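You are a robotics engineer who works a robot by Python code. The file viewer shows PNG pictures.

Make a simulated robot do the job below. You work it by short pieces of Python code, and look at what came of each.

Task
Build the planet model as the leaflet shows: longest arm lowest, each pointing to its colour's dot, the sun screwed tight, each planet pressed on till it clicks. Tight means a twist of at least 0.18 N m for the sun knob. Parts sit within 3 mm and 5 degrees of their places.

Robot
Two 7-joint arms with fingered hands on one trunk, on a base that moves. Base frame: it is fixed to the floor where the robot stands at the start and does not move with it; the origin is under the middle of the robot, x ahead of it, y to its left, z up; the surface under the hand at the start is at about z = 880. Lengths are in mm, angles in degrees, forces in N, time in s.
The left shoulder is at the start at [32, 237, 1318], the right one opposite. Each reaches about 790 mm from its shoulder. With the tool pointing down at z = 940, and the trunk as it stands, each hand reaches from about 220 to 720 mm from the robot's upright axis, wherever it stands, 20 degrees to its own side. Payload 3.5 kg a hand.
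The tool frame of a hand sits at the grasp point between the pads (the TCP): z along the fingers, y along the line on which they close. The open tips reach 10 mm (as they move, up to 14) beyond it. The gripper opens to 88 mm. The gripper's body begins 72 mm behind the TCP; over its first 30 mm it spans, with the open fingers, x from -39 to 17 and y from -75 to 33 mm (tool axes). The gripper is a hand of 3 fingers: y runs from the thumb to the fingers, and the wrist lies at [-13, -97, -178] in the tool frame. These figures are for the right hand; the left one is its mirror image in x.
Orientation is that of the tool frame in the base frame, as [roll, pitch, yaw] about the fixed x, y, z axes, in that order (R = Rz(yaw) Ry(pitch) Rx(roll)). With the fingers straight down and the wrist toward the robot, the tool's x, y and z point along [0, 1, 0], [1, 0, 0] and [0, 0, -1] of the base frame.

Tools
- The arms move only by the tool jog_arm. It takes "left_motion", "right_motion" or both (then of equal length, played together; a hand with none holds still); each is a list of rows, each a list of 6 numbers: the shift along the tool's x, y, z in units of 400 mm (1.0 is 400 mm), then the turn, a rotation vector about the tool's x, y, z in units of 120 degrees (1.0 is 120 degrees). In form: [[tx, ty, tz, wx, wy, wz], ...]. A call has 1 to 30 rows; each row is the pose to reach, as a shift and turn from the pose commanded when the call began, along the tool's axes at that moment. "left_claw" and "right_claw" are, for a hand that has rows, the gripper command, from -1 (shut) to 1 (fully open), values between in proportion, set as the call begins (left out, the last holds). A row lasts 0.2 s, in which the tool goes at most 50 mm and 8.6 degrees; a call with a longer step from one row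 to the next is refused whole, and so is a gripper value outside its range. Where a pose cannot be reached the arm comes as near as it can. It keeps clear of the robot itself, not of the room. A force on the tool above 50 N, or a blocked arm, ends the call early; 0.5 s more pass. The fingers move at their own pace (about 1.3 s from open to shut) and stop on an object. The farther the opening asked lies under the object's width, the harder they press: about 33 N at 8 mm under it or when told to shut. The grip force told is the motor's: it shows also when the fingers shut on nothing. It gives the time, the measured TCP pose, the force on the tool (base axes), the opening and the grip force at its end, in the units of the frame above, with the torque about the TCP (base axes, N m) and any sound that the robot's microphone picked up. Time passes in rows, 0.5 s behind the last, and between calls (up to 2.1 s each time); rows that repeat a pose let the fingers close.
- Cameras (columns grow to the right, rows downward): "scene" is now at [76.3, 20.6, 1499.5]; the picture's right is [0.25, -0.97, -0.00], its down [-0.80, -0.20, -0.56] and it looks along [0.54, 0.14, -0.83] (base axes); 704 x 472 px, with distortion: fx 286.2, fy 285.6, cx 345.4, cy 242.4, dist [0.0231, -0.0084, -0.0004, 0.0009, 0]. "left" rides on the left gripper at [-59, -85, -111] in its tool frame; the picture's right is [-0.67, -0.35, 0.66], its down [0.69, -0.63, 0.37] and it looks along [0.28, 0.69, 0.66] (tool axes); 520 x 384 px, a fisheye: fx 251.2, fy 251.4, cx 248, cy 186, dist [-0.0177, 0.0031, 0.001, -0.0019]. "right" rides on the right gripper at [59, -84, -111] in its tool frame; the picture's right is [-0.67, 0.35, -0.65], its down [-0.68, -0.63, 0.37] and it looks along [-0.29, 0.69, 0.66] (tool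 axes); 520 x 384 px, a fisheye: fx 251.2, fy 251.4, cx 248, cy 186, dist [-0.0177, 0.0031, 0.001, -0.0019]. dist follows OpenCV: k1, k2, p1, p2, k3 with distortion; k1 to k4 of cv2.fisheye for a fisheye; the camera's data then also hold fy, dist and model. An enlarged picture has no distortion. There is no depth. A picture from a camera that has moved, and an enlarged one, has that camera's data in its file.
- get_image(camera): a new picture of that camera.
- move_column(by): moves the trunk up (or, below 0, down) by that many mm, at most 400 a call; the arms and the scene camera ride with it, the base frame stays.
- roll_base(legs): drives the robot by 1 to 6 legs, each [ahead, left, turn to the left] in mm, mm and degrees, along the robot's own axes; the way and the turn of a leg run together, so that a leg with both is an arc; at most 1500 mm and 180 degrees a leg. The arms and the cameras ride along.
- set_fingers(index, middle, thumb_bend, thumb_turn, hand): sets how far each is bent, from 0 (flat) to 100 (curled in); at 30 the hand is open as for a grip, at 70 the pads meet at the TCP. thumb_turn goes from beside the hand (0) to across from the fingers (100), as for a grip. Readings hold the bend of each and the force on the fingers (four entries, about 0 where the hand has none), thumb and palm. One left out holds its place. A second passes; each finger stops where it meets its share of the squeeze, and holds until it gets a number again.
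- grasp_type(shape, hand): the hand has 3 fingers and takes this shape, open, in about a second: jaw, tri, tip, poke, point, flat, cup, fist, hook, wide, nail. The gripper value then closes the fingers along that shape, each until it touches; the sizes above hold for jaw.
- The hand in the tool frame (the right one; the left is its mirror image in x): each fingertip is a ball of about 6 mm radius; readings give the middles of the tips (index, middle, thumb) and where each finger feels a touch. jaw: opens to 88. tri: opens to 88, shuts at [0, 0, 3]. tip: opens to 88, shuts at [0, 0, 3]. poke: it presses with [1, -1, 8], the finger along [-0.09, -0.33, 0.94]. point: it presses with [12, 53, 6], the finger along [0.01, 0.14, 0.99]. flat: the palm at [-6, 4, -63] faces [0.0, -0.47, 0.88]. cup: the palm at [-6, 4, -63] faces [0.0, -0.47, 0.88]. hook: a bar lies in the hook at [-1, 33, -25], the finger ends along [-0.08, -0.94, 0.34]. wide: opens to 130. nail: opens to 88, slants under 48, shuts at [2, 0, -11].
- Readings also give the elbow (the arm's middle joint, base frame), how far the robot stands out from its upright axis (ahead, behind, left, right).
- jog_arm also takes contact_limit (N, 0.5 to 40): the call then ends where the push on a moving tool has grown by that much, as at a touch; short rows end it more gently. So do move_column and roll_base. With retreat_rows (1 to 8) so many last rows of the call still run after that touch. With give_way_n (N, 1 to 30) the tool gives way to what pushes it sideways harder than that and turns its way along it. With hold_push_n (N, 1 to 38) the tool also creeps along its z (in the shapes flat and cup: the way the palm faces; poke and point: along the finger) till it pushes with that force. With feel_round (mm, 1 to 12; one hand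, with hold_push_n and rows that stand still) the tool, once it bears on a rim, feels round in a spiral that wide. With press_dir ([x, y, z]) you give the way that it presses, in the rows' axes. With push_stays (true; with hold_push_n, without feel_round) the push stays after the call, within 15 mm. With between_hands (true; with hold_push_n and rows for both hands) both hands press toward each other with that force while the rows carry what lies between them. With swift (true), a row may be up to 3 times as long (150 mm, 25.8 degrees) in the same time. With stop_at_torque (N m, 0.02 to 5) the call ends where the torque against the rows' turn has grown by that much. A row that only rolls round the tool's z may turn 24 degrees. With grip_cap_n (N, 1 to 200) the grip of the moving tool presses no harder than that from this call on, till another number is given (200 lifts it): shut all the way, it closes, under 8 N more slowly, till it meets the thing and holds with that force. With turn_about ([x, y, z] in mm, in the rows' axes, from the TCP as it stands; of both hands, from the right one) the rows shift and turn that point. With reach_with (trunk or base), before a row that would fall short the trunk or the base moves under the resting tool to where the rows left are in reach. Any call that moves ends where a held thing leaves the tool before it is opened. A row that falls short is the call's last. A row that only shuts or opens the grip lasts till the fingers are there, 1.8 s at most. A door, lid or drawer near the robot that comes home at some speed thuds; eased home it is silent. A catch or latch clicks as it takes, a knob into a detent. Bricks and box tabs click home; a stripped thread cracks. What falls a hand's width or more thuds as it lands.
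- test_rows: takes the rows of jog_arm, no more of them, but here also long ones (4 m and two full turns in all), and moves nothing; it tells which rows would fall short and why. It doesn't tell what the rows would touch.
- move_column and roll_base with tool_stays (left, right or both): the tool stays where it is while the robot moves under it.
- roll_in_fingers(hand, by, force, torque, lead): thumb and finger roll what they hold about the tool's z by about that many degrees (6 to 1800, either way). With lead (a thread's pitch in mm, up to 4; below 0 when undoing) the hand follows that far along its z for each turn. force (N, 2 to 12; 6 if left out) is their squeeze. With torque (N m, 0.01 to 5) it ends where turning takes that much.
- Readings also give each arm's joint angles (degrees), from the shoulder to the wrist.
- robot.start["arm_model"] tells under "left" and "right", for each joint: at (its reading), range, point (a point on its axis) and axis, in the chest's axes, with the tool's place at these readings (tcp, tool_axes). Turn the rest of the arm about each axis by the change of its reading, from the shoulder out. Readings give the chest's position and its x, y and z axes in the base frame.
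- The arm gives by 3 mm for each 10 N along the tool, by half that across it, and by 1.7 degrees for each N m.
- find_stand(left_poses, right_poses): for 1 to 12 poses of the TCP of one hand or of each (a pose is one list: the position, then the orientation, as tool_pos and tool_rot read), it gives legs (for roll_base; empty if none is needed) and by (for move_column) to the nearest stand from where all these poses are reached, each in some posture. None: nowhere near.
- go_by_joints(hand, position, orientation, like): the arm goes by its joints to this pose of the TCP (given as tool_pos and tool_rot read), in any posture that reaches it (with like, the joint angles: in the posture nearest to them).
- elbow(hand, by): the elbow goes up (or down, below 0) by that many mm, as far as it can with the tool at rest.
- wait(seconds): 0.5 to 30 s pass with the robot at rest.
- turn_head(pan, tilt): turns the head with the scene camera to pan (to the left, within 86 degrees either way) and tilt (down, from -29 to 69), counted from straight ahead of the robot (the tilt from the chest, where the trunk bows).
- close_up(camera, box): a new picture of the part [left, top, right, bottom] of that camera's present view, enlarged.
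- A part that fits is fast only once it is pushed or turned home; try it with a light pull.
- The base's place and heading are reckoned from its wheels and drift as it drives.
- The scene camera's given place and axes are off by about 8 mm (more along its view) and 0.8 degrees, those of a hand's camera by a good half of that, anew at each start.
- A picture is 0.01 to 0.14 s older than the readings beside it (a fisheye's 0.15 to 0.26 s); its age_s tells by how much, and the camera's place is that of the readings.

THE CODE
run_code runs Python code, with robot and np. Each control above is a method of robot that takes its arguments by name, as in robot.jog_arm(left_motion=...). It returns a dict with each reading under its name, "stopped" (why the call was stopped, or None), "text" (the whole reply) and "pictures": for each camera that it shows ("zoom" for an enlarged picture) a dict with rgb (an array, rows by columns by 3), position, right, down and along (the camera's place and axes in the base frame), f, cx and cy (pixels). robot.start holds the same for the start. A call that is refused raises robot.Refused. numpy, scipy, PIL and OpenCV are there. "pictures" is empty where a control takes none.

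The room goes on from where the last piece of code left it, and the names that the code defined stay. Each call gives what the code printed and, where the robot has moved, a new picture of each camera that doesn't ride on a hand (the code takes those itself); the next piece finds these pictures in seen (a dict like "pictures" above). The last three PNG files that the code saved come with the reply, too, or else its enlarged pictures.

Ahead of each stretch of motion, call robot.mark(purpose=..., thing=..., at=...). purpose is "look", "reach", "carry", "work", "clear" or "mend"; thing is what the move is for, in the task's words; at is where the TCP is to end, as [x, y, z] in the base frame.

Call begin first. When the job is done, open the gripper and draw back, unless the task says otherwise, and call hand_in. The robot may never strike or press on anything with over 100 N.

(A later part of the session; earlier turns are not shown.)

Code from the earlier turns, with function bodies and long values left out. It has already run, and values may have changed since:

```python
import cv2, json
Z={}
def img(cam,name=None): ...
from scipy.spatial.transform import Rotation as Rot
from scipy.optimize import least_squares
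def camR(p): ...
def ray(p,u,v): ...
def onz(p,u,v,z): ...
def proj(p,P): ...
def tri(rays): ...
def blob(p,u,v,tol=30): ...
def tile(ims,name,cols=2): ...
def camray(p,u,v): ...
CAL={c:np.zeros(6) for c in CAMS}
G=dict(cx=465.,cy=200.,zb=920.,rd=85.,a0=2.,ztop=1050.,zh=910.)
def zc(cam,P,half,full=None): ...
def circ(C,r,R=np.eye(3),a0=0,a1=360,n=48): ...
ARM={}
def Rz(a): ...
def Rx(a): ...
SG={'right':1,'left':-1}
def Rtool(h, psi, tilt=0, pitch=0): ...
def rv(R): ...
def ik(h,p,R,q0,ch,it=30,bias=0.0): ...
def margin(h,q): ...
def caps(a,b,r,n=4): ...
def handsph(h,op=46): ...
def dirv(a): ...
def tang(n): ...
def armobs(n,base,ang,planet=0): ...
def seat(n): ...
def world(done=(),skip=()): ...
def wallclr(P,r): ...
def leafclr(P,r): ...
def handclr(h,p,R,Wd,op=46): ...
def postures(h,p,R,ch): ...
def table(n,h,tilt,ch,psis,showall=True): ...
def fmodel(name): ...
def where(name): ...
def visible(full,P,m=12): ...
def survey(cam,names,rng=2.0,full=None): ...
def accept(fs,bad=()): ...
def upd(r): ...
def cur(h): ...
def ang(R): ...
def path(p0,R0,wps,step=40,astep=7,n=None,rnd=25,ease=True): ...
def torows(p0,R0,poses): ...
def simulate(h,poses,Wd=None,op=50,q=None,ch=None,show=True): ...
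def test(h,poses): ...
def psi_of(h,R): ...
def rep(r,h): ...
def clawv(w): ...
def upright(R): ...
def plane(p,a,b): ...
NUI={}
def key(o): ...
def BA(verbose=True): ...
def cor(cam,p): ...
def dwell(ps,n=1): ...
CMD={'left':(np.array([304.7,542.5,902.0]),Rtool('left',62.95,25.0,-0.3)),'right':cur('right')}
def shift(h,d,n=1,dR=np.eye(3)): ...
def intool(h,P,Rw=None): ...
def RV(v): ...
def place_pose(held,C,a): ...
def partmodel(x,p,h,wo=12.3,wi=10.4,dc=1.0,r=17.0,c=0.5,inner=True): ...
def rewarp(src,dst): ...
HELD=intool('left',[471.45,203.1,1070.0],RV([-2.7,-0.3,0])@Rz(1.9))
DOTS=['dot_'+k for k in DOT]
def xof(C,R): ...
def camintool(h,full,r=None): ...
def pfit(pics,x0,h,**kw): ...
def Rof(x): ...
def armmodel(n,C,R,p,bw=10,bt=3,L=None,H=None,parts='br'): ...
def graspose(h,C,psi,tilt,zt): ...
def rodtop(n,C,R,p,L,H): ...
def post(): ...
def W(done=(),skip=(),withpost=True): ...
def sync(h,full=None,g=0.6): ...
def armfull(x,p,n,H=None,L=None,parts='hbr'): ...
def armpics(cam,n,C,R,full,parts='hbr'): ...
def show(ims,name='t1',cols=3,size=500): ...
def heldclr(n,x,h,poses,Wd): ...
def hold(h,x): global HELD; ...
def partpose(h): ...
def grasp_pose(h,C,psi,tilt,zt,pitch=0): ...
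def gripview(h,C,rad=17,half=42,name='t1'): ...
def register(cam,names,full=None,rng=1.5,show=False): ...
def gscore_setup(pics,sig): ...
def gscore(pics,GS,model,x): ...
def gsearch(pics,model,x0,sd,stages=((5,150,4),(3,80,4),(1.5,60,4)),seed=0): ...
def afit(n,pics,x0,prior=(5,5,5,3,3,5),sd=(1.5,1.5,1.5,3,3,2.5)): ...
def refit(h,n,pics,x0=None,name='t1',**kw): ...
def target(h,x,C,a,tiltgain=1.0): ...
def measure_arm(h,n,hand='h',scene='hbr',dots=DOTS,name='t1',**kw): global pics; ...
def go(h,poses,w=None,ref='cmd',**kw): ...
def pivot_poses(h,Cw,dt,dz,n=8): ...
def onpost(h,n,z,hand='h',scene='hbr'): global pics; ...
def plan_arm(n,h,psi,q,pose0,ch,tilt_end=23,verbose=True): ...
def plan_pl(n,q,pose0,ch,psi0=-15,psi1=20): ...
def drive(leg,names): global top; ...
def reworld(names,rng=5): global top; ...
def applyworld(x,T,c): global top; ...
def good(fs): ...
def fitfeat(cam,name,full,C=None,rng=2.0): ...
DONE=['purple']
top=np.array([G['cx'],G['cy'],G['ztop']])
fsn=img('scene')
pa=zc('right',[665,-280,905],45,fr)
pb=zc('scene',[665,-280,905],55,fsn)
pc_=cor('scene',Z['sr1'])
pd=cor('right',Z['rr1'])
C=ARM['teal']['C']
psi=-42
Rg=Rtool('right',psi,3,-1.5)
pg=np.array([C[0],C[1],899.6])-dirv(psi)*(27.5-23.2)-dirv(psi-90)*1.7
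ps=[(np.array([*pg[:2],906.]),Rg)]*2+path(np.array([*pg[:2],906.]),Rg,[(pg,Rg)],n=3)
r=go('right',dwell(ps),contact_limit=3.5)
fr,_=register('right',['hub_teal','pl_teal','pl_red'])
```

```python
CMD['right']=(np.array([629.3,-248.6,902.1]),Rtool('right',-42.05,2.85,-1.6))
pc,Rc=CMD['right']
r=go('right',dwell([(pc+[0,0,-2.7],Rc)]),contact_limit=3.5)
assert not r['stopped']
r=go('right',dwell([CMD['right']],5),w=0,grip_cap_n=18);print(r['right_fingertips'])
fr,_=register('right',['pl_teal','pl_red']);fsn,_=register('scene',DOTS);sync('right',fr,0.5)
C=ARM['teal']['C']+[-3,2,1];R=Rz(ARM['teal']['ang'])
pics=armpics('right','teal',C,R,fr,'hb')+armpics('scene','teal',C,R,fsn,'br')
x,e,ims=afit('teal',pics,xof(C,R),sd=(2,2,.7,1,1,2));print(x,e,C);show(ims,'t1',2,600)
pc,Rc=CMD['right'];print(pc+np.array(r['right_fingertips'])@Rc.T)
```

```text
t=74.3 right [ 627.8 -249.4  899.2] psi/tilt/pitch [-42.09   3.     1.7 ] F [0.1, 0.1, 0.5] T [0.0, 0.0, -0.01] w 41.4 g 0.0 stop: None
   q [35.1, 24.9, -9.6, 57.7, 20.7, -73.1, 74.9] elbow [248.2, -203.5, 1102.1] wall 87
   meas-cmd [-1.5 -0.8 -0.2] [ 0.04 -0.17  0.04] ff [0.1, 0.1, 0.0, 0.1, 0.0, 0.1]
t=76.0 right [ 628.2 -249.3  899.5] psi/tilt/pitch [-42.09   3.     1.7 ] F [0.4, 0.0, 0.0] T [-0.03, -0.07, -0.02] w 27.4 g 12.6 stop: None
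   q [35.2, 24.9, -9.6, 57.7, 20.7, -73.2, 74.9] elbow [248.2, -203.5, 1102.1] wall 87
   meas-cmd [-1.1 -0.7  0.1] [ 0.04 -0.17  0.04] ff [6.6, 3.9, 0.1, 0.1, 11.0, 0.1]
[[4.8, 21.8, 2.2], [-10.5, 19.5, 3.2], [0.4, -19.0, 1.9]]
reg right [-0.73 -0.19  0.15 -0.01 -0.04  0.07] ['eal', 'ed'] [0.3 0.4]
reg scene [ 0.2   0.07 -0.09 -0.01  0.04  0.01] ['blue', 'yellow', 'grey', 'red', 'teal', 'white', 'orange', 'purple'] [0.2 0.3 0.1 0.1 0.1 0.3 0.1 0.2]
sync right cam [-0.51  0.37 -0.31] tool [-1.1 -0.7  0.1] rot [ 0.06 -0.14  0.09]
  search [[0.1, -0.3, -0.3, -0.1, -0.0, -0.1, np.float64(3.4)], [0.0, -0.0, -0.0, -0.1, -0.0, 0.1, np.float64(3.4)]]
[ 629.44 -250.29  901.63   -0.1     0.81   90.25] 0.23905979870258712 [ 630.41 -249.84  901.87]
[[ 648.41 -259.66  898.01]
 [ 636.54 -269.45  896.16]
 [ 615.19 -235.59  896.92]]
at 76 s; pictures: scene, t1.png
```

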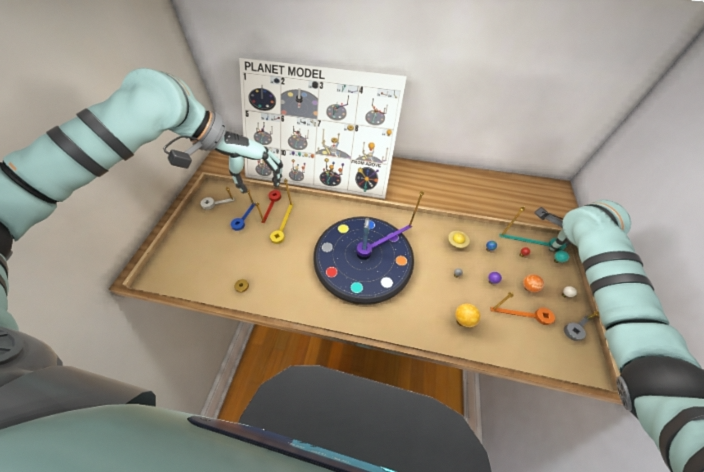

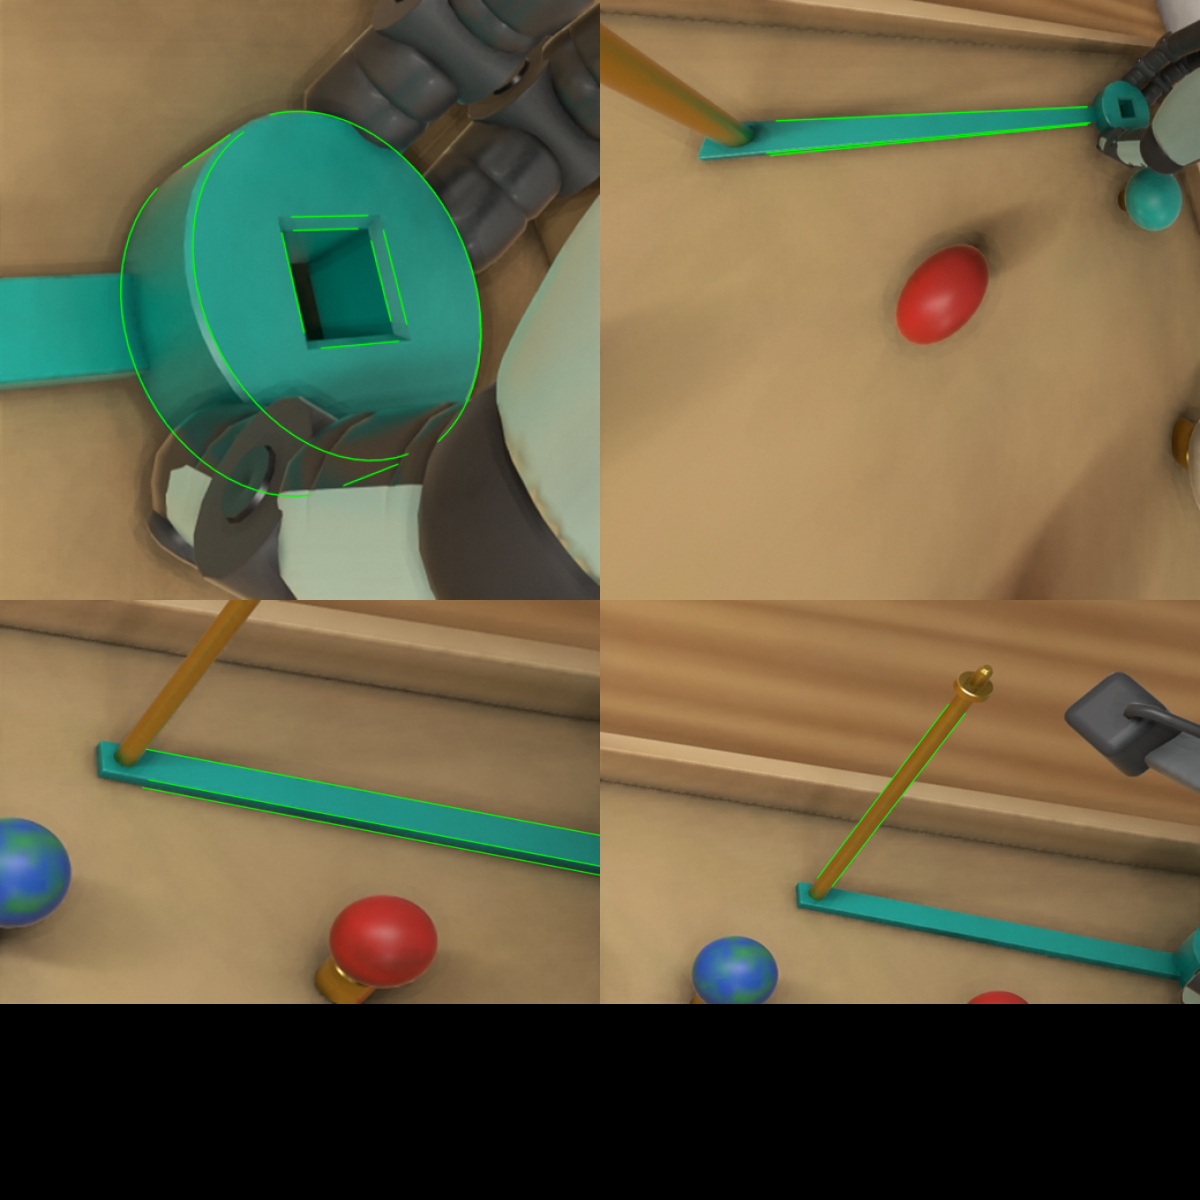

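```python
def carry(h,n,x,vias,dz=10,minc=8,astep=6.8):
    """vias: (position, fraction of the turn)"""
    hold(h,x);ph,Rh=place_pose(HELD,top+[0,0,12+dz],tang(n));p0,R0=CMD[h]
    D=vias[-1] if np.isscalar(vias[-1]) else (tang(n)-x[5]+180)%360-180
    wps=[(np.array(v[0],float),Rz(D*v[1])@R0) for v in vias if not np.isscalar(v)]+[(ph,Rh)]
    ps=path(p0,R0,wps,rnd=35,astep=astep)
    if len(ps)>27: ps=path(p0,R0,wps,rnd=35,astep=astep,n=27)
    ps=[(p0+[0,0,2],R0)]+([(p0+[0,0,7],R0)] if ps[0][0][2]-p0[2]>14 else [])+ps
    Wd=W(DONE,[n]);q,o=simulate(h,ps,Wd,op=34);hc=heldclr(n,x,h,ps,Wd)
    st=max(ang(a[1].T@b[1]) for a,b in zip(ps,ps[1:]));sp=max(np.linalg.norm(a[0]-b[0]) for a,b in zip(ps,ps[1:]))
    print('held',hc.round(),'hand',o[:,3].round(),'step %.1f deg %.0f mm'%(st,sp),'end',ph,psi_of(h,Rh));t=test(h,ps)
    ok='every row' in t['text'] and hc[3:].min()>minc and o[3:,3].min()>5 and o[:,2].min()>10 and st<8.5 and sp<49
    return ps,ok
x[3:5]=0;p0=CMD['right'][0]
ps,ok=carry('right','teal',x,[(p0+[0,0,85],0),([560,-110,1060],0.4),([490,120,1088],0.87)]);assert ok
robot.mark(purpose='carry',thing='teal arm',at=[float(G['cx']),float(G['cy']),945.])
r=go('right',dwell(ps))
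if not r['stopped']: x=measure_arm('right','teal',hand='hb')
```

```text
sim right 23 rows err 0.2 margin 26 elbowwall 80 clr 5 q [  41.    3.  -30.   98.   63. -105.   37.] elbow [ 264.  -77. 1091.]
held [ 18.  16.  15.  21.  38.  56.  66.  73.  87. 101. 116. 122. 129. 130. 103.  81.  67.  66.  72.  48.  26.  12.  10.] hand [  5.   7.  11.  17.  33.  53.  67.  81.  91. 106. 119. 126. 128. 130.  97.  70.  56.  54.  63.  44.  23.  13.  16.] step 6.7 deg 37 mm end [ 472.86  203.97 1063.32] [50.    2.92  1.63]
test: every row is in reach
right fingertips at the last pose, as now bent (base frame): [[482.0, 224.0, 1062.0], [492.0, 213.0, 1061.0], [460.0, 189.0, 1061.0]]
t=81.2 right [ 472.   204.2 1065.4] psi/tilt/pitch [50.22  2.8   1.7 ] F [0.5, -0.7, 0.0] T [-0.02, 0.03, 0.03] w 26.9 g 18.3 stop: None
   q [46.8, 12.5, -39.4, 99.5, 67.7, -96.8, 43.5] elbow [291.0, -117.6, 1116.9] wall 171
   meas-cmd [-0.86  0.23  2.08] [-0.02 -0.14  0.21] ff [9.6, 5.9, 0.0, 0.0, 14.9, 0.1]
reg right [-0.32 -0.51 -1.03 -0.11  0.05 -0.04] ['yellow', 'grey', 'red', 'teal', 'white', 'orange', 'purple'] [0.3 0.5 0.4 0.2 0.7 0.1 0.8]
reg scene [ 0.15  0.04 -0.05 -0.01  0.03  0.01] ['blue', 'yellow', 'grey', 'red', 'teal', 'white', 'orange', 'purple'] [0.2 0.2 0.1 0.1 0.1 0.2 0.1 0.3]
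sync right cam [-2.55  0.38  0.98] tool [-0.86  0.23  2.08] rot [-0.09 -0.15  0.19]
  search [[0.1, 0.1, -0.1, 0.0, -0.1, 0.1, np.float64(4.31)], [-0.5, -0.1, 0.3, 0.7, -1.3, -0.2, np.float64(4.33)]]
off [-2.18  0.27 23.  ] tilt [-2.27 -2.86] dyaw -0.05 e 0.32 exp [-0.54  0.1  22.44]
at 81 s; pictures: scene, t1.png
```

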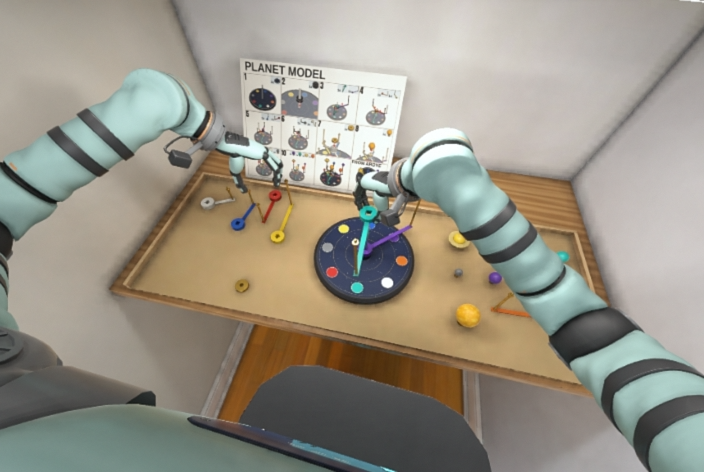

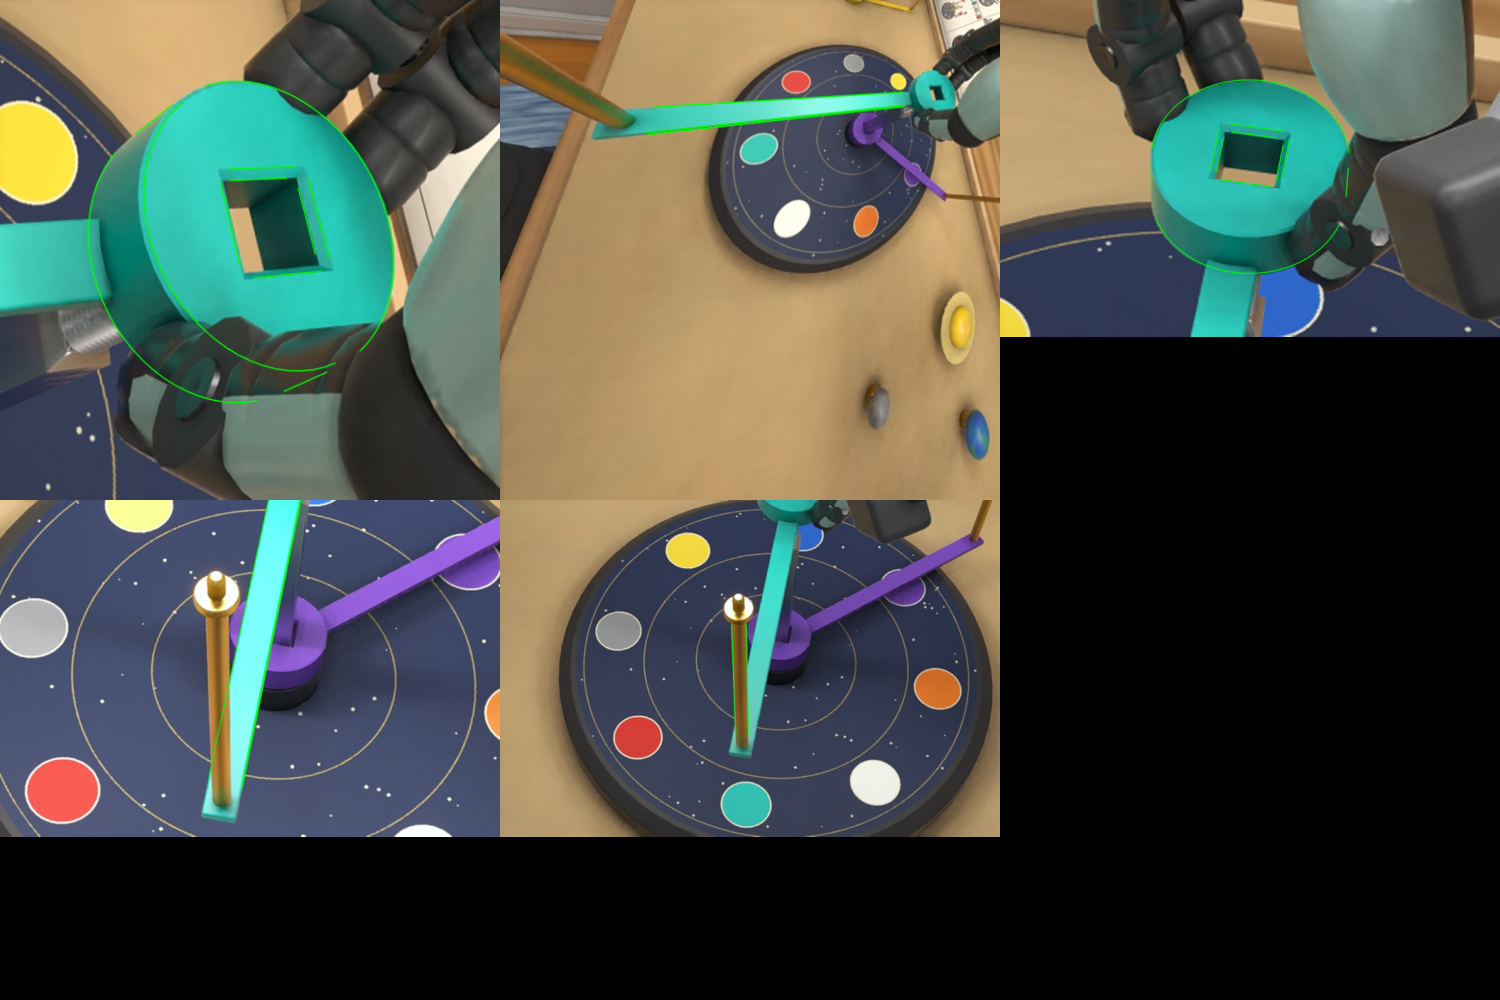

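```python
def enter_stud(h,n,x,zend=-8):
    pt,Rt=target(h,x,top+[0,0,14.5],tang(n));pc,Rc=CMD[h]
    mid=(pt+[0,0,3],Rt)
    ps=[((pc+mid[0])/2,Rot.from_rotvec(rv(Rt@Rc.T)/2).as_matrix()@Rc),mid,(pt,Rt)]+path(pt,Rt,[(pt+[0,0,zend-14.5],Rt)],step=6,ease=False)
    return go(h,ps,contact_limit=5)
r=enter_stud('right','teal',x)
x=measure_arm('right','teal',hand='hb',sd=(.8,.8,1,1.5,1.5,1))
```

```text
t=83.0 right [ 474.   201.4 1033.8] psi/tilt/pitch [50.3   6.6   1.69] F [0.1, -0.1, -0.5] T [0.01, -0.02, 0.03] w 26.9 g 18.0 stop: None
   q [43.5, 12.3, -39.3, 95.6, 66.6, -90.2, 37.8] elbow [276.2, -121.5, 1106.0] wall 168
   meas-cmd [-0.36 -2.51  1.06] [ 0.17 -0.03  0.3 ] ff [9.5, 6.0, 0.1, 0.1, 14.9, 0.1]
  drop dot_whitereg right [ 0.29 -0.01  0.02  0.01  0.06 -0.03] ['purple'] [0.1]
  drop dot_bluereg scene [ 0.2   0.05 -0.07 -0.01  0.04  0.01] ['yellow', 'grey', 'red', 'teal', 'white', 'orange', 'purple'] [0.2 0.1 0.1 0.1 0.2 0.2 0.2]
sync right cam [-0.32 -0.79 -0.73] tool [-0.36 -2.51  1.06] rot [ 0.13 -0.06  0.22]
  search [[0.5, 0.1, -0.5, 0.4, -0.4, -0.1, np.float64(4.01)], [0.3, 0.1, -0.4, 0.3, -0.4, -0.1, np.float64(4.02)]]
off [  1.3   -0.88 -10.09] tilt [0.02 0.25] dyaw 0.06 e 0.29 exp [-0.1  -0.47 -7.98]
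at 83 s; pictures: scene, t1.png
```

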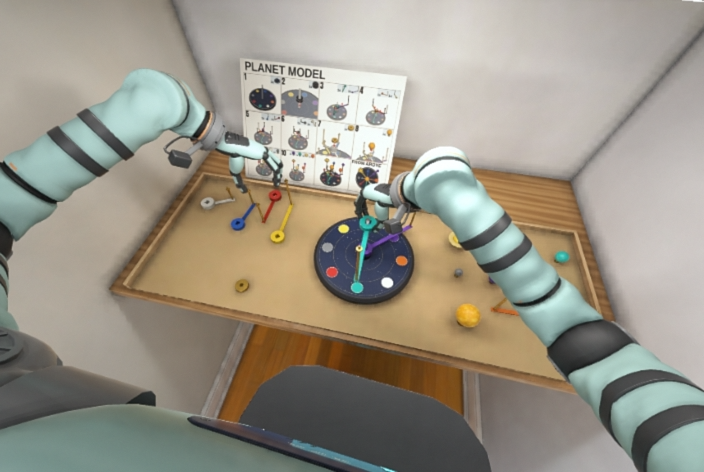

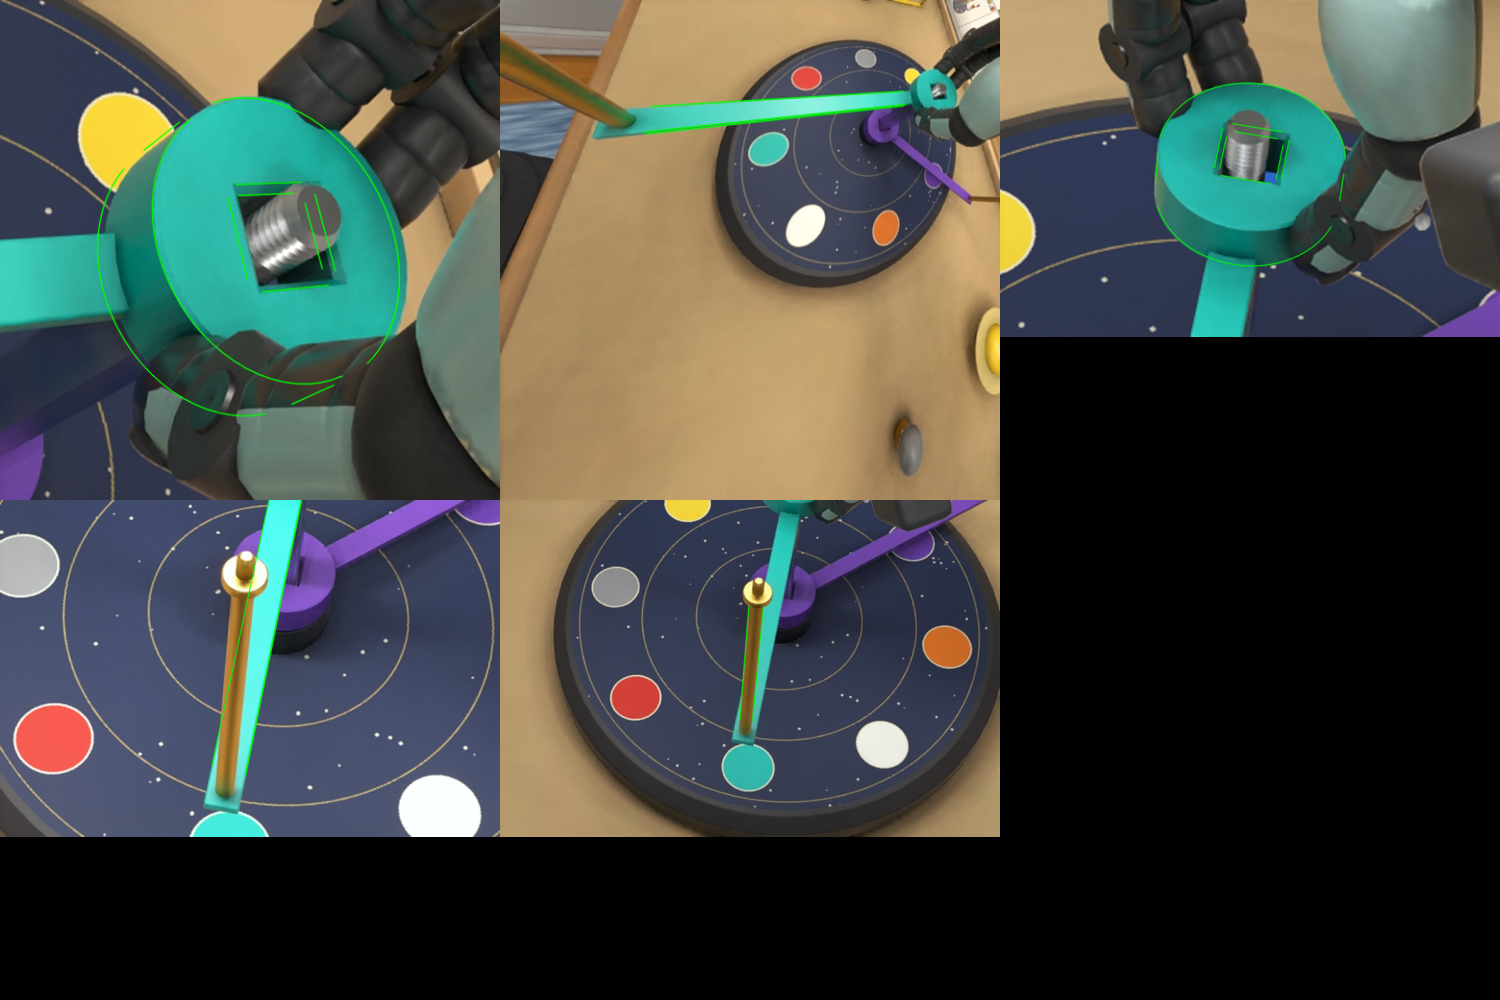

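```python
_reg=register
def dotfit(cam,name,full):
    C=where(name);p=zc(cam,C,20,full);u,v=proj(p,C)[0]
    try:
        bu,bv,n=blob(p,u,v,40)
        C2=onz(p,bu,bv,C[2]);A=cv2.contourArea(proj(p,circ(C2,12.1)).astype(np.float32))
        if 0.8<n/A<1.2 and np.linalg.norm(C2-C)<5: return C2
    except Exception: pass
_ff2=fitfeat
def fitfeat(cam,name,full,C=None,rng=2.0):
    if name.startswith('dot_') and C is None and cam!='scene':
        C=dotfit(cam,name,full)
        if C is not None: rng=0.5
    return _ff2(cam,name,full,C,rng)
x=measure_arm('right','teal',hand='hb',sd=(.8,.8,1,1,1,.7))
```

```text
drop dot_purple  drop dot_redreg right [-0.79  0.05 -0.58 -0.07 -0.15  0.08] ['white'] [0.2]
reg scene [ 0.2   0.05 -0.07 -0.01  0.04  0.01] ['yellow', 'grey', 'red', 'teal', 'white', 'orange', 'purple'] [0.2 0.1 0.1 0.1 0.2 0.2 0.2]
sync right cam [-1.65 -0.51 -1.1 ] tool [-0.26 -2.04  1.04] rot [0.09 0.08 0.15]
  search [[0.1, 0.0, 0.2, 0.5, -1.4, -0.1, np.float64(3.98)], [-0.2, -0.1, 0.5, 0.3, -0.8, -0.1, np.float64(3.99)]]
off [  0.58  -0.93 -10.49] tilt [0.18 0.04] dyaw 0.06 e 0.26 exp [  0.99  -1.24 -10.14]
at 83 s; pictures: t1.png
```

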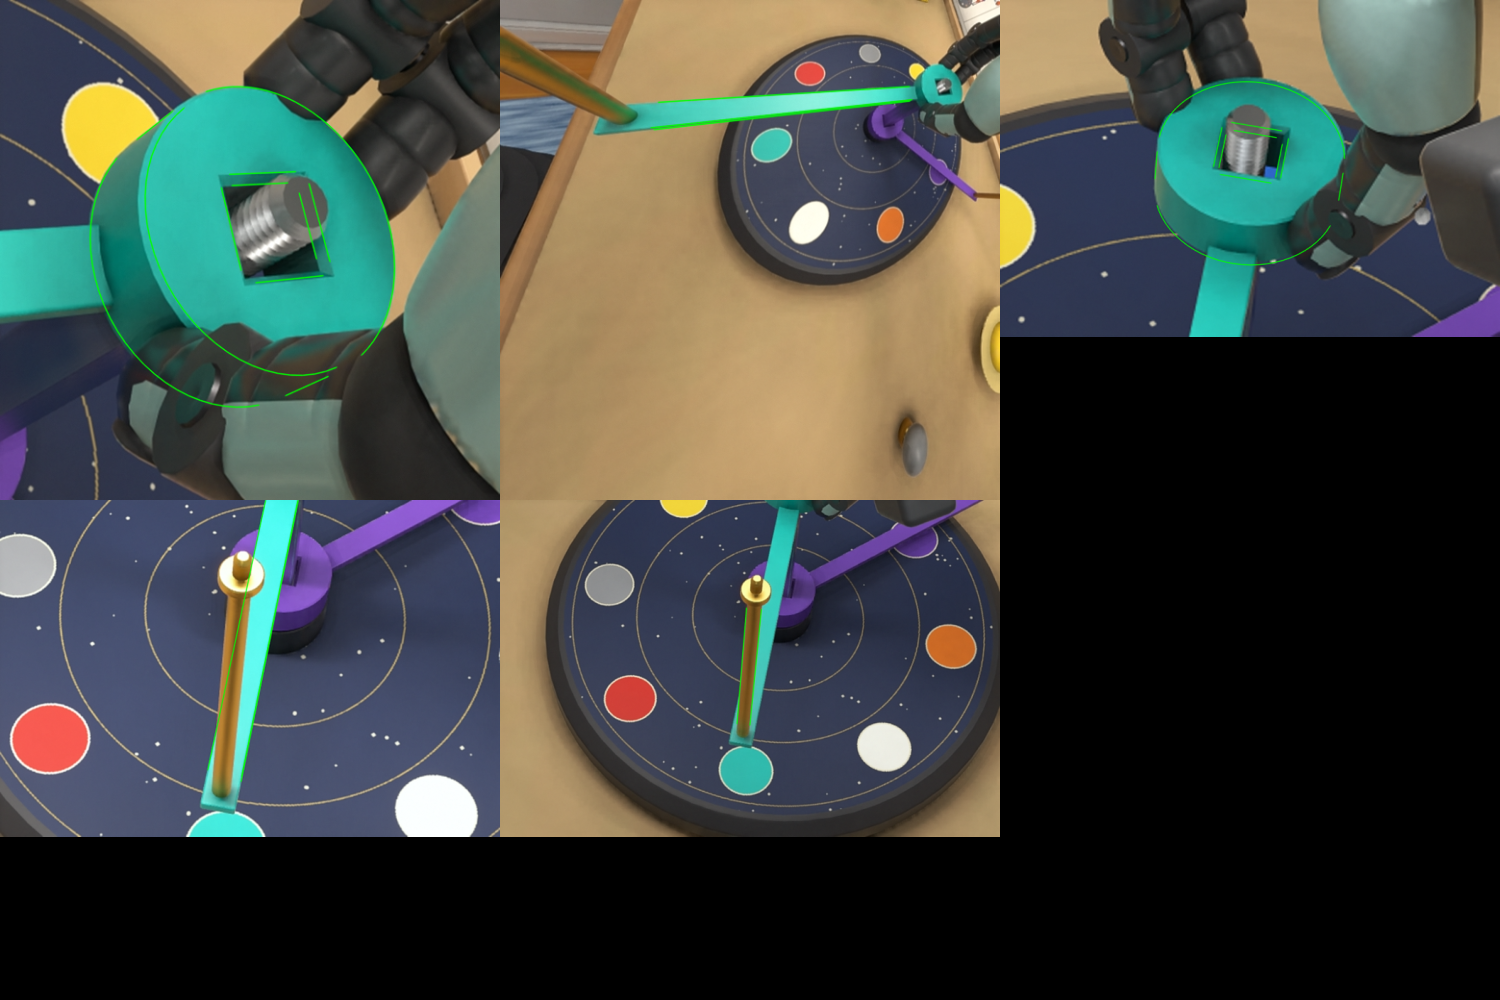

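```python
fr=img('right');NUI.pop(('right',tuple(np.round(fr['position'],1))),None)
fs=survey('right',DOTS+['top'],2,fr);tile([f['im'] for f in fs],'t1',8);print([(f['name'],round(f['sup'],2),f['C']-where(f['name'])) for f in fs])
```

```text
right dot_blue d=1.5,0.1 r=13.75 e=9.00; right dot_yellow d=1.5,1.6 r=12.79 e=0.01; right dot_grey d=0.1,-0.3 r=12.66 e=0.03; right dot_red d=0.2,-0.4 r=12.72 e=0.02; right dot_teal d=0.1,-0.6 r=12.66 e=0.03; right dot_white d=-0.2,-0.6 r=12.76 e=0.02; right dot_orange d=-0.3,-0.4 r=12.66 e=0.02; right dot_purple d=-0.2,0.6 r=12.78 e=0.00; right top d=0.9,1.7 r=2.85 e=0.02; 
[('dot_blue', np.float64(0.21), array([ 0.43, -1.39,  0.07])), ('dot_yellow', np.float64(0.65), array([-0.18, -1.97, -1.  ])), ('dot_grey', np.float64(1.0), array([ 0.44, -3.  ,  0.15])), ('dot_red', np.float64(1.0), array([ 1.78, -2.39,  0.13])), ('dot_teal', np.float64(1.0), array([ 2.22, -1.01,  0.06])), ('dot_white', np.float64(1.0), array([1.75, 0.18, 0.03])), ('dot_orange', np.float64(1.0), array([0.41, 0.68, 0.09])), ('dot_purple', np.float64(0.73), array([-0.51,  0.09, -0.34])), ('top', np.float64(0.89), array([-0.71, -1.4 , -1.16]))]
at 83 s; pictures: t1.png
```

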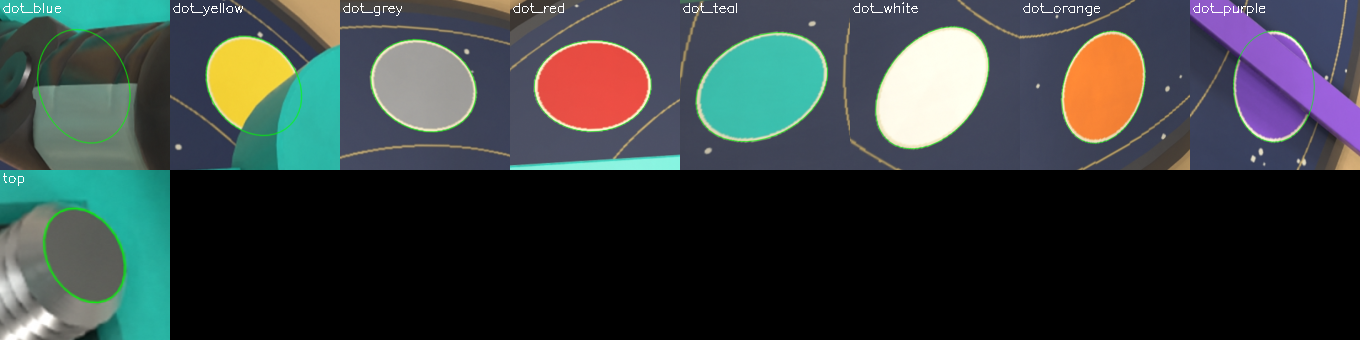

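```python
def register(cam,names,full=None,rng=1.5,show=False):
    full=full or img(cam);k=(cam,tuple(np.round(full['position'],1)));NUI.pop(k,None);fc=cor(cam,full)
    fs=[fitfeat(cam,n,full,rng=rng) for n in names if visible(fc,where(n))]
    fs=[f for f in fs if f['e']<0.1 and f['sup']>0.55 and abs(f['x'][2]/fmodel(f['name'])[1]-1)<0.04]
    R=camR(full);o=np.array(full['position'])
    sn=np.array([.4,.4,.4,.05,.05,.05] if cam=='scene' else [.8,.8,.8,.17,.17,.17])
    while fs:
        D=np.array([camray(f['p']['raw'],*f['uv']) for f in fs]);P=np.array([where(f['name']) for f in fs]);L=np.linalg.norm(P-o,axis=1)
        sg=np.array([np.hypot(0.0003,(0.08 if f['name'].startswith('dot') else 0.25)/l) for f,l in zip(fs,L)])
        lag=3.0 if (cam!='scene' and len(fs)>=4) else 0.01
        def full_(nu): return np.concatenate([nu[:3]+R.T@[0,0,nu[6]],nu[3:6]])
        def res(nu):
            e=CAL[cam]+full_(nu);c=Rot.from_rotvec(-np.radians(e[3:])).apply((P-o)@R-e[:3]);c/=np.linalg.norm(c,axis=1)[:,None]
            return np.concatenate([((c-D)/sg[:,None]).ravel(),nu[:6]/sn,[nu[6]/lag]])
        r=least_squares(res,np.zeros(7));e=np.linalg.norm(res(r.x)[:-7].reshape(-1,3),axis=1)
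        if e.max()<2.5 and np.abs(r.x[:6]/sn).max()<3.5: NUI[k]=full_(r.x);break
        print('  drop',fs.pop(int(e.argmax()))['name'],end='')
    if k in NUI: print('reg',cam,'world',R@NUI[k][:3],NUI[k][3:],len(fs),'max %.1f'%e.max())
    else: print('reg',cam,'FAILED')
    if show and fs: tile([f['im'] for f in fs],'reg',8)
    return full,fs
fr,_=register('right',DOTS,fr)
C,R=partpose('right');C=C+[0,0,4.5]
pics=armpics('right','teal',C,R,fr,'hb');x1=refit('right','teal',pics,xof(C,R),sd=(.8,.8,1,.5,.5,.5),prior=(5,5,5,.3,.3,3))
f=fitfeat('right','top',fr);print(f['C']-top)
```

```text
reg right world [-1.65  0.11  4.89] [ 0.   -0.12  0.09] 6 max 0.9
  search [[0.2, -0.0, -0.1, 0.2, 0.4, 0.3, np.float64(1.66)], [0.3, 0.0, -0.1, 0.6, -0.2, 0.1, np.float64(1.67)]]
off [-0.13 -0.09 -5.86] tilt [-1.64 -2.3 ] dyaw -0.63 e 0.44 exp [  0.58  -0.93 -10.49]
[-0.41 -0.24 -0.43]
at 83 s; pictures: t1.png
```

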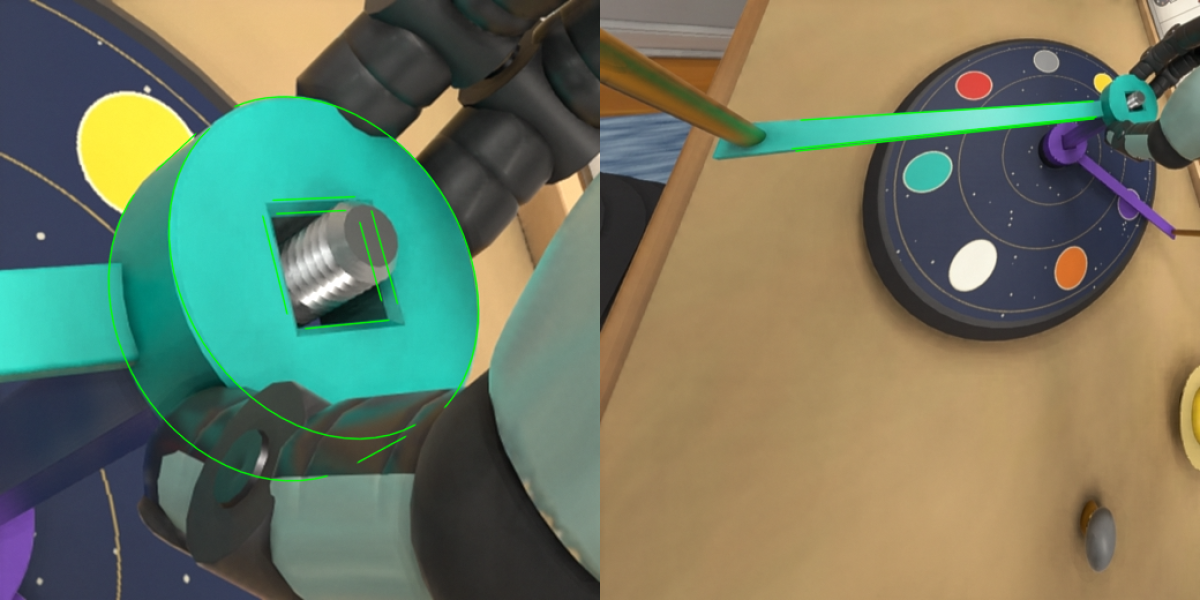

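```python
def enter_square(h,n,x,zend=-40,tg=0.8):
    pt,Rt=target(h,x,top+[0,0,x[2]-top[2]-1],tang(n),tg);z0=x[2]-top[2]-1
    zs=[z for z in (-12,-14,-16.5,-20,-25,-31,-37,-43,-49,-55,-61) if z<z0-0.5 and z>zend+2]+[zend]
    return go(h,[(pt,Rt)]+[(pt+[0,0,z-z0],Rt) for z in zs],contact_limit=6)
def lean_and_seat(h,n,ztop_now,tilt=23.5,cap=6.5,over=1.0):
    Cw=np.array([top[0],top[1],ztop_now-6]);zs=seat(n)[2]+12;d=ztop_now-zs+over
    dz=min(8,d);ps=pivot_poses(h,Cw,tilt+1.5-psi_of(h,CMD[h][1])[1],dz,6);pe,Re=ps[-1]
    y=Re[:,1]*[1,1,0];y/=np.linalg.norm(y);dR=RV(y*SG[h]*-1.5);C2=Cw-[0,0,dz]
    p2=C2+dR@(pe-C2);R2=dR@Re;rem=d-dz
    ps+=[(p2-[0,0,min(4,rem)],R2)]
    if rem>4: ps+=path(p2-[0,0,4],R2,[(p2-[0,0,rem],R2)],step=7,ease=False)
    q,o=simulate(h,ps,world(DONE,[n]),op=34);assert o[:,0].max()<1 and o[:,3].min()>-2,o[:,3]
    return go(h,dwell([CMD[h]]+ps),grip_cap_n=cap,contact_limit=7)
x=np.array([top[0]+0.35,top[1]-0.85,top[2]-9.3,0.1,0.0,tang('teal')])
r=enter_square('right','teal',x)
if not r['stopped'] and np.linalg.norm(r['right_force'])<5:
    r=lean_and_seat('right','teal',top[2]-40)
x=onpost('right','teal',CMD['right'][0][2]+4,'h')
```

```text
t=84.7 right [ 473.3  205.2 1026.7] psi/tilt/pitch [50.1   6.5   1.79] F [1.8, -0.5, 1.0] T [-0.01, -0.02, -0.04] w 26.9 g 18.1 stop: stopped in row 6 (right hand): the force on the tool changed by as much as was asked; the commanded pose now lies on the row's line, as far along as the tool got
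   q [43.1, 12.1, -39.7, 95.3, 65.9, -89.4, 37.5] elbow [277.9, -119.1, 1102.8] wall 170
   meas-cmd [-0.3   1.27 -0.  ] [ 0.19 -0.18 -0.02] ff [10.2, 7.1, 0.0, 0.0, 15.1, 0.0]
reg scene world [-0.08 -0.19  0.03] [-0.01  0.03  0.01] 6 max 0.3
  drop dot_tealreg right world [-1.37 -0.63 -0.01] [-0.09 -0.09  0.14] 6 max 0.6
  search [[0.2, 0.0, -0.1, 0.1, -0.1, -0.1, np.float64(3.18)], [0.2, 0.0, -0.1, -0.4, 0.5, 0.1, np.float64(3.17)]]
off [ -1.27   0.76 -13.08] tilt [-0.4 -2.7] dyaw 0.36 e 0.25 exp [  0.23  -0.09 -16.51]
above seat 80.77119893221311
at 85 s; pictures: scene, t1.png
```

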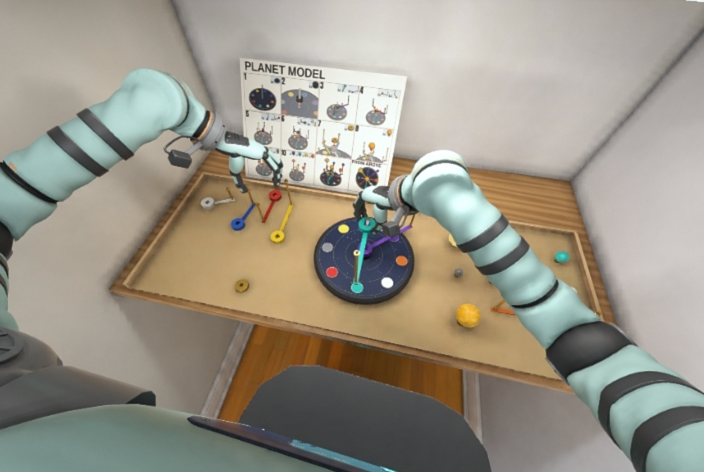

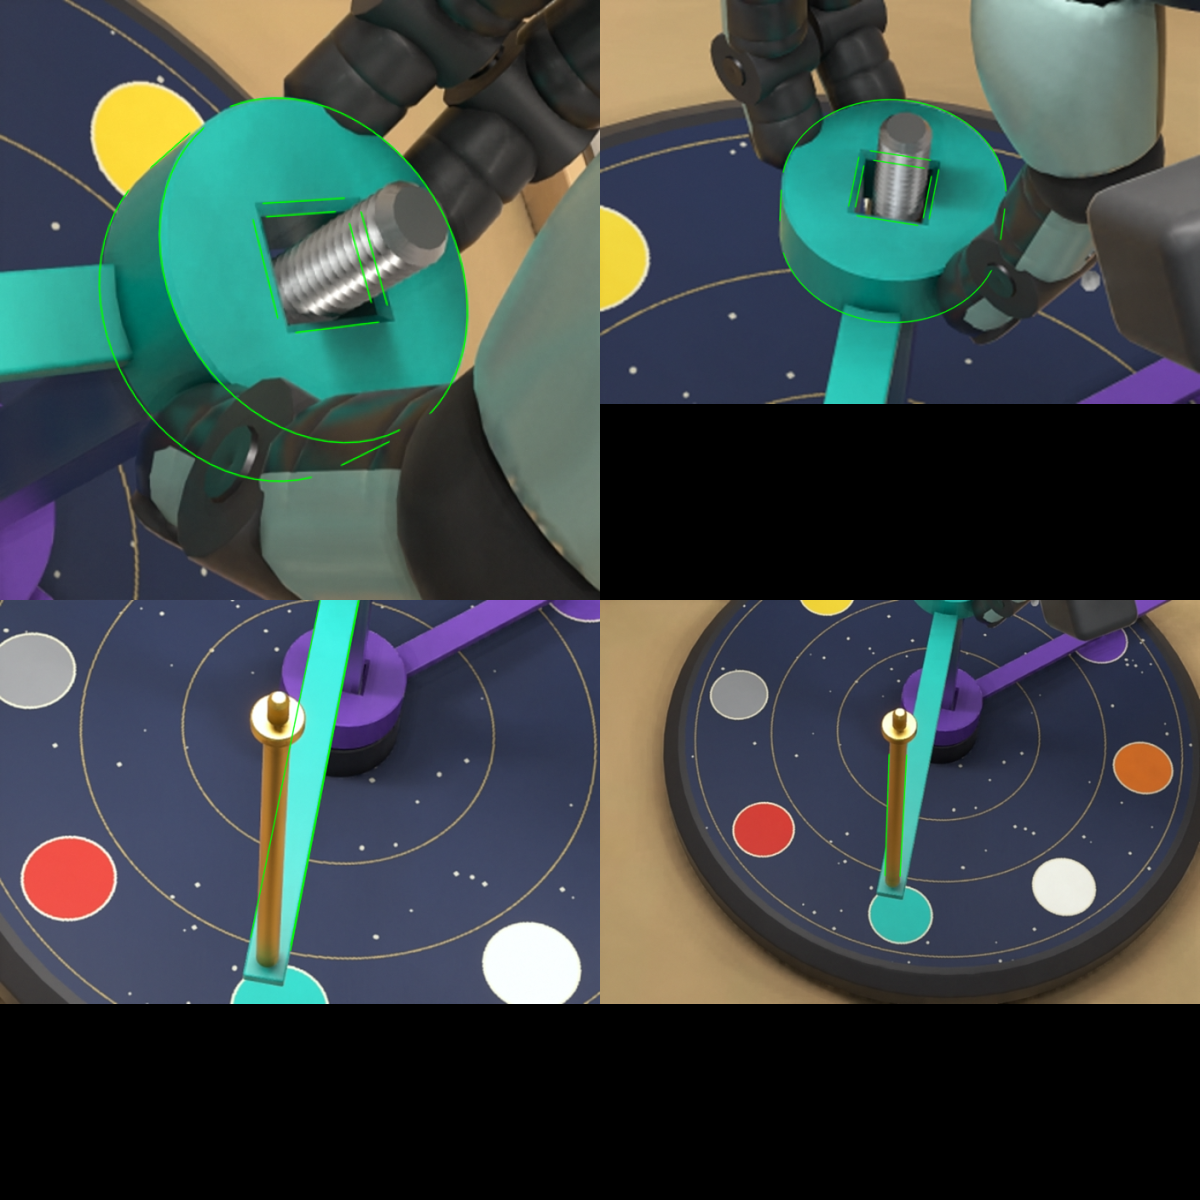

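```python
hold('right',x)
def enter_square(h,n,x,zend=-40,tg=0.8,lim=6,up=0.3):
    z0=x[2]-top[2]+up;pt,Rt=target(h,x,top+[0,0,z0],tang(n),tg)
    zs=[z for z in (-12,-14,-16,-19,-24,-30,-36,-42,-48,-54,-60) if z<z0-0.8 and z>zend+2]+[zend]
    return go(h,[(pt,Rt)]+[(pt+[0,0,z-z0],Rt) for z in zs],contact_limit=lim)
r=enter_square('right','teal',x)
if not r['stopped'] and np.linalg.norm(r['right_force'])<5:
    r=lean_and_seat('right','teal',top[2]-40)
x=onpost('right','teal',CMD['right'][0][2]+3,'h')
```

```text
t=86.2 right [ 473.5  204.2 1026.2] psi/tilt/pitch [49.77  8.2   0.2 ] F [1.8, 0.9, -1.9] T [0.03, -0.06, -0.01] w 27.3 g 18.2 stop: stopped in row 5 (right hand): the force on the tool changed by as much as was asked; the commanded pose now lies on the row's line, as far along as the tool got
   q [43.8, 12.0, -39.4, 93.9, 68.1, -90.3, 38.3] elbow [277.9, -114.7, 1107.6] wall 174
   meas-cmd [-0.1   0.27 -0.5 ] [ 0.07  2.15 -0.32] ff [10.0, 8.7, 0.0, 0.1, 14.1, 0.1]
reg scene world [ 0.02 -0.22 -0.  ] [-0.    0.04  0.01] 7 max 0.2
reg right world [-1.09 -0.69  0.44] [ 0.01 -0.03  0.09] 7 max 0.7
  search [[-0.3, -0.1, 0.1, 0.7, -1.5, -0.1, np.float64(3.24)], [-0.3, -0.1, 0.2, 0.7, -1.5, -0.1, np.float64(3.24)]]
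off [ -0.09   0.06 -14.77] tilt [-0.79  0.22] dyaw 0.87 e 0.25 exp [ -1.27   0.76 -13.08]
above seat 79.08509513575336
at 86 s; pictures: scene, t1.png
```

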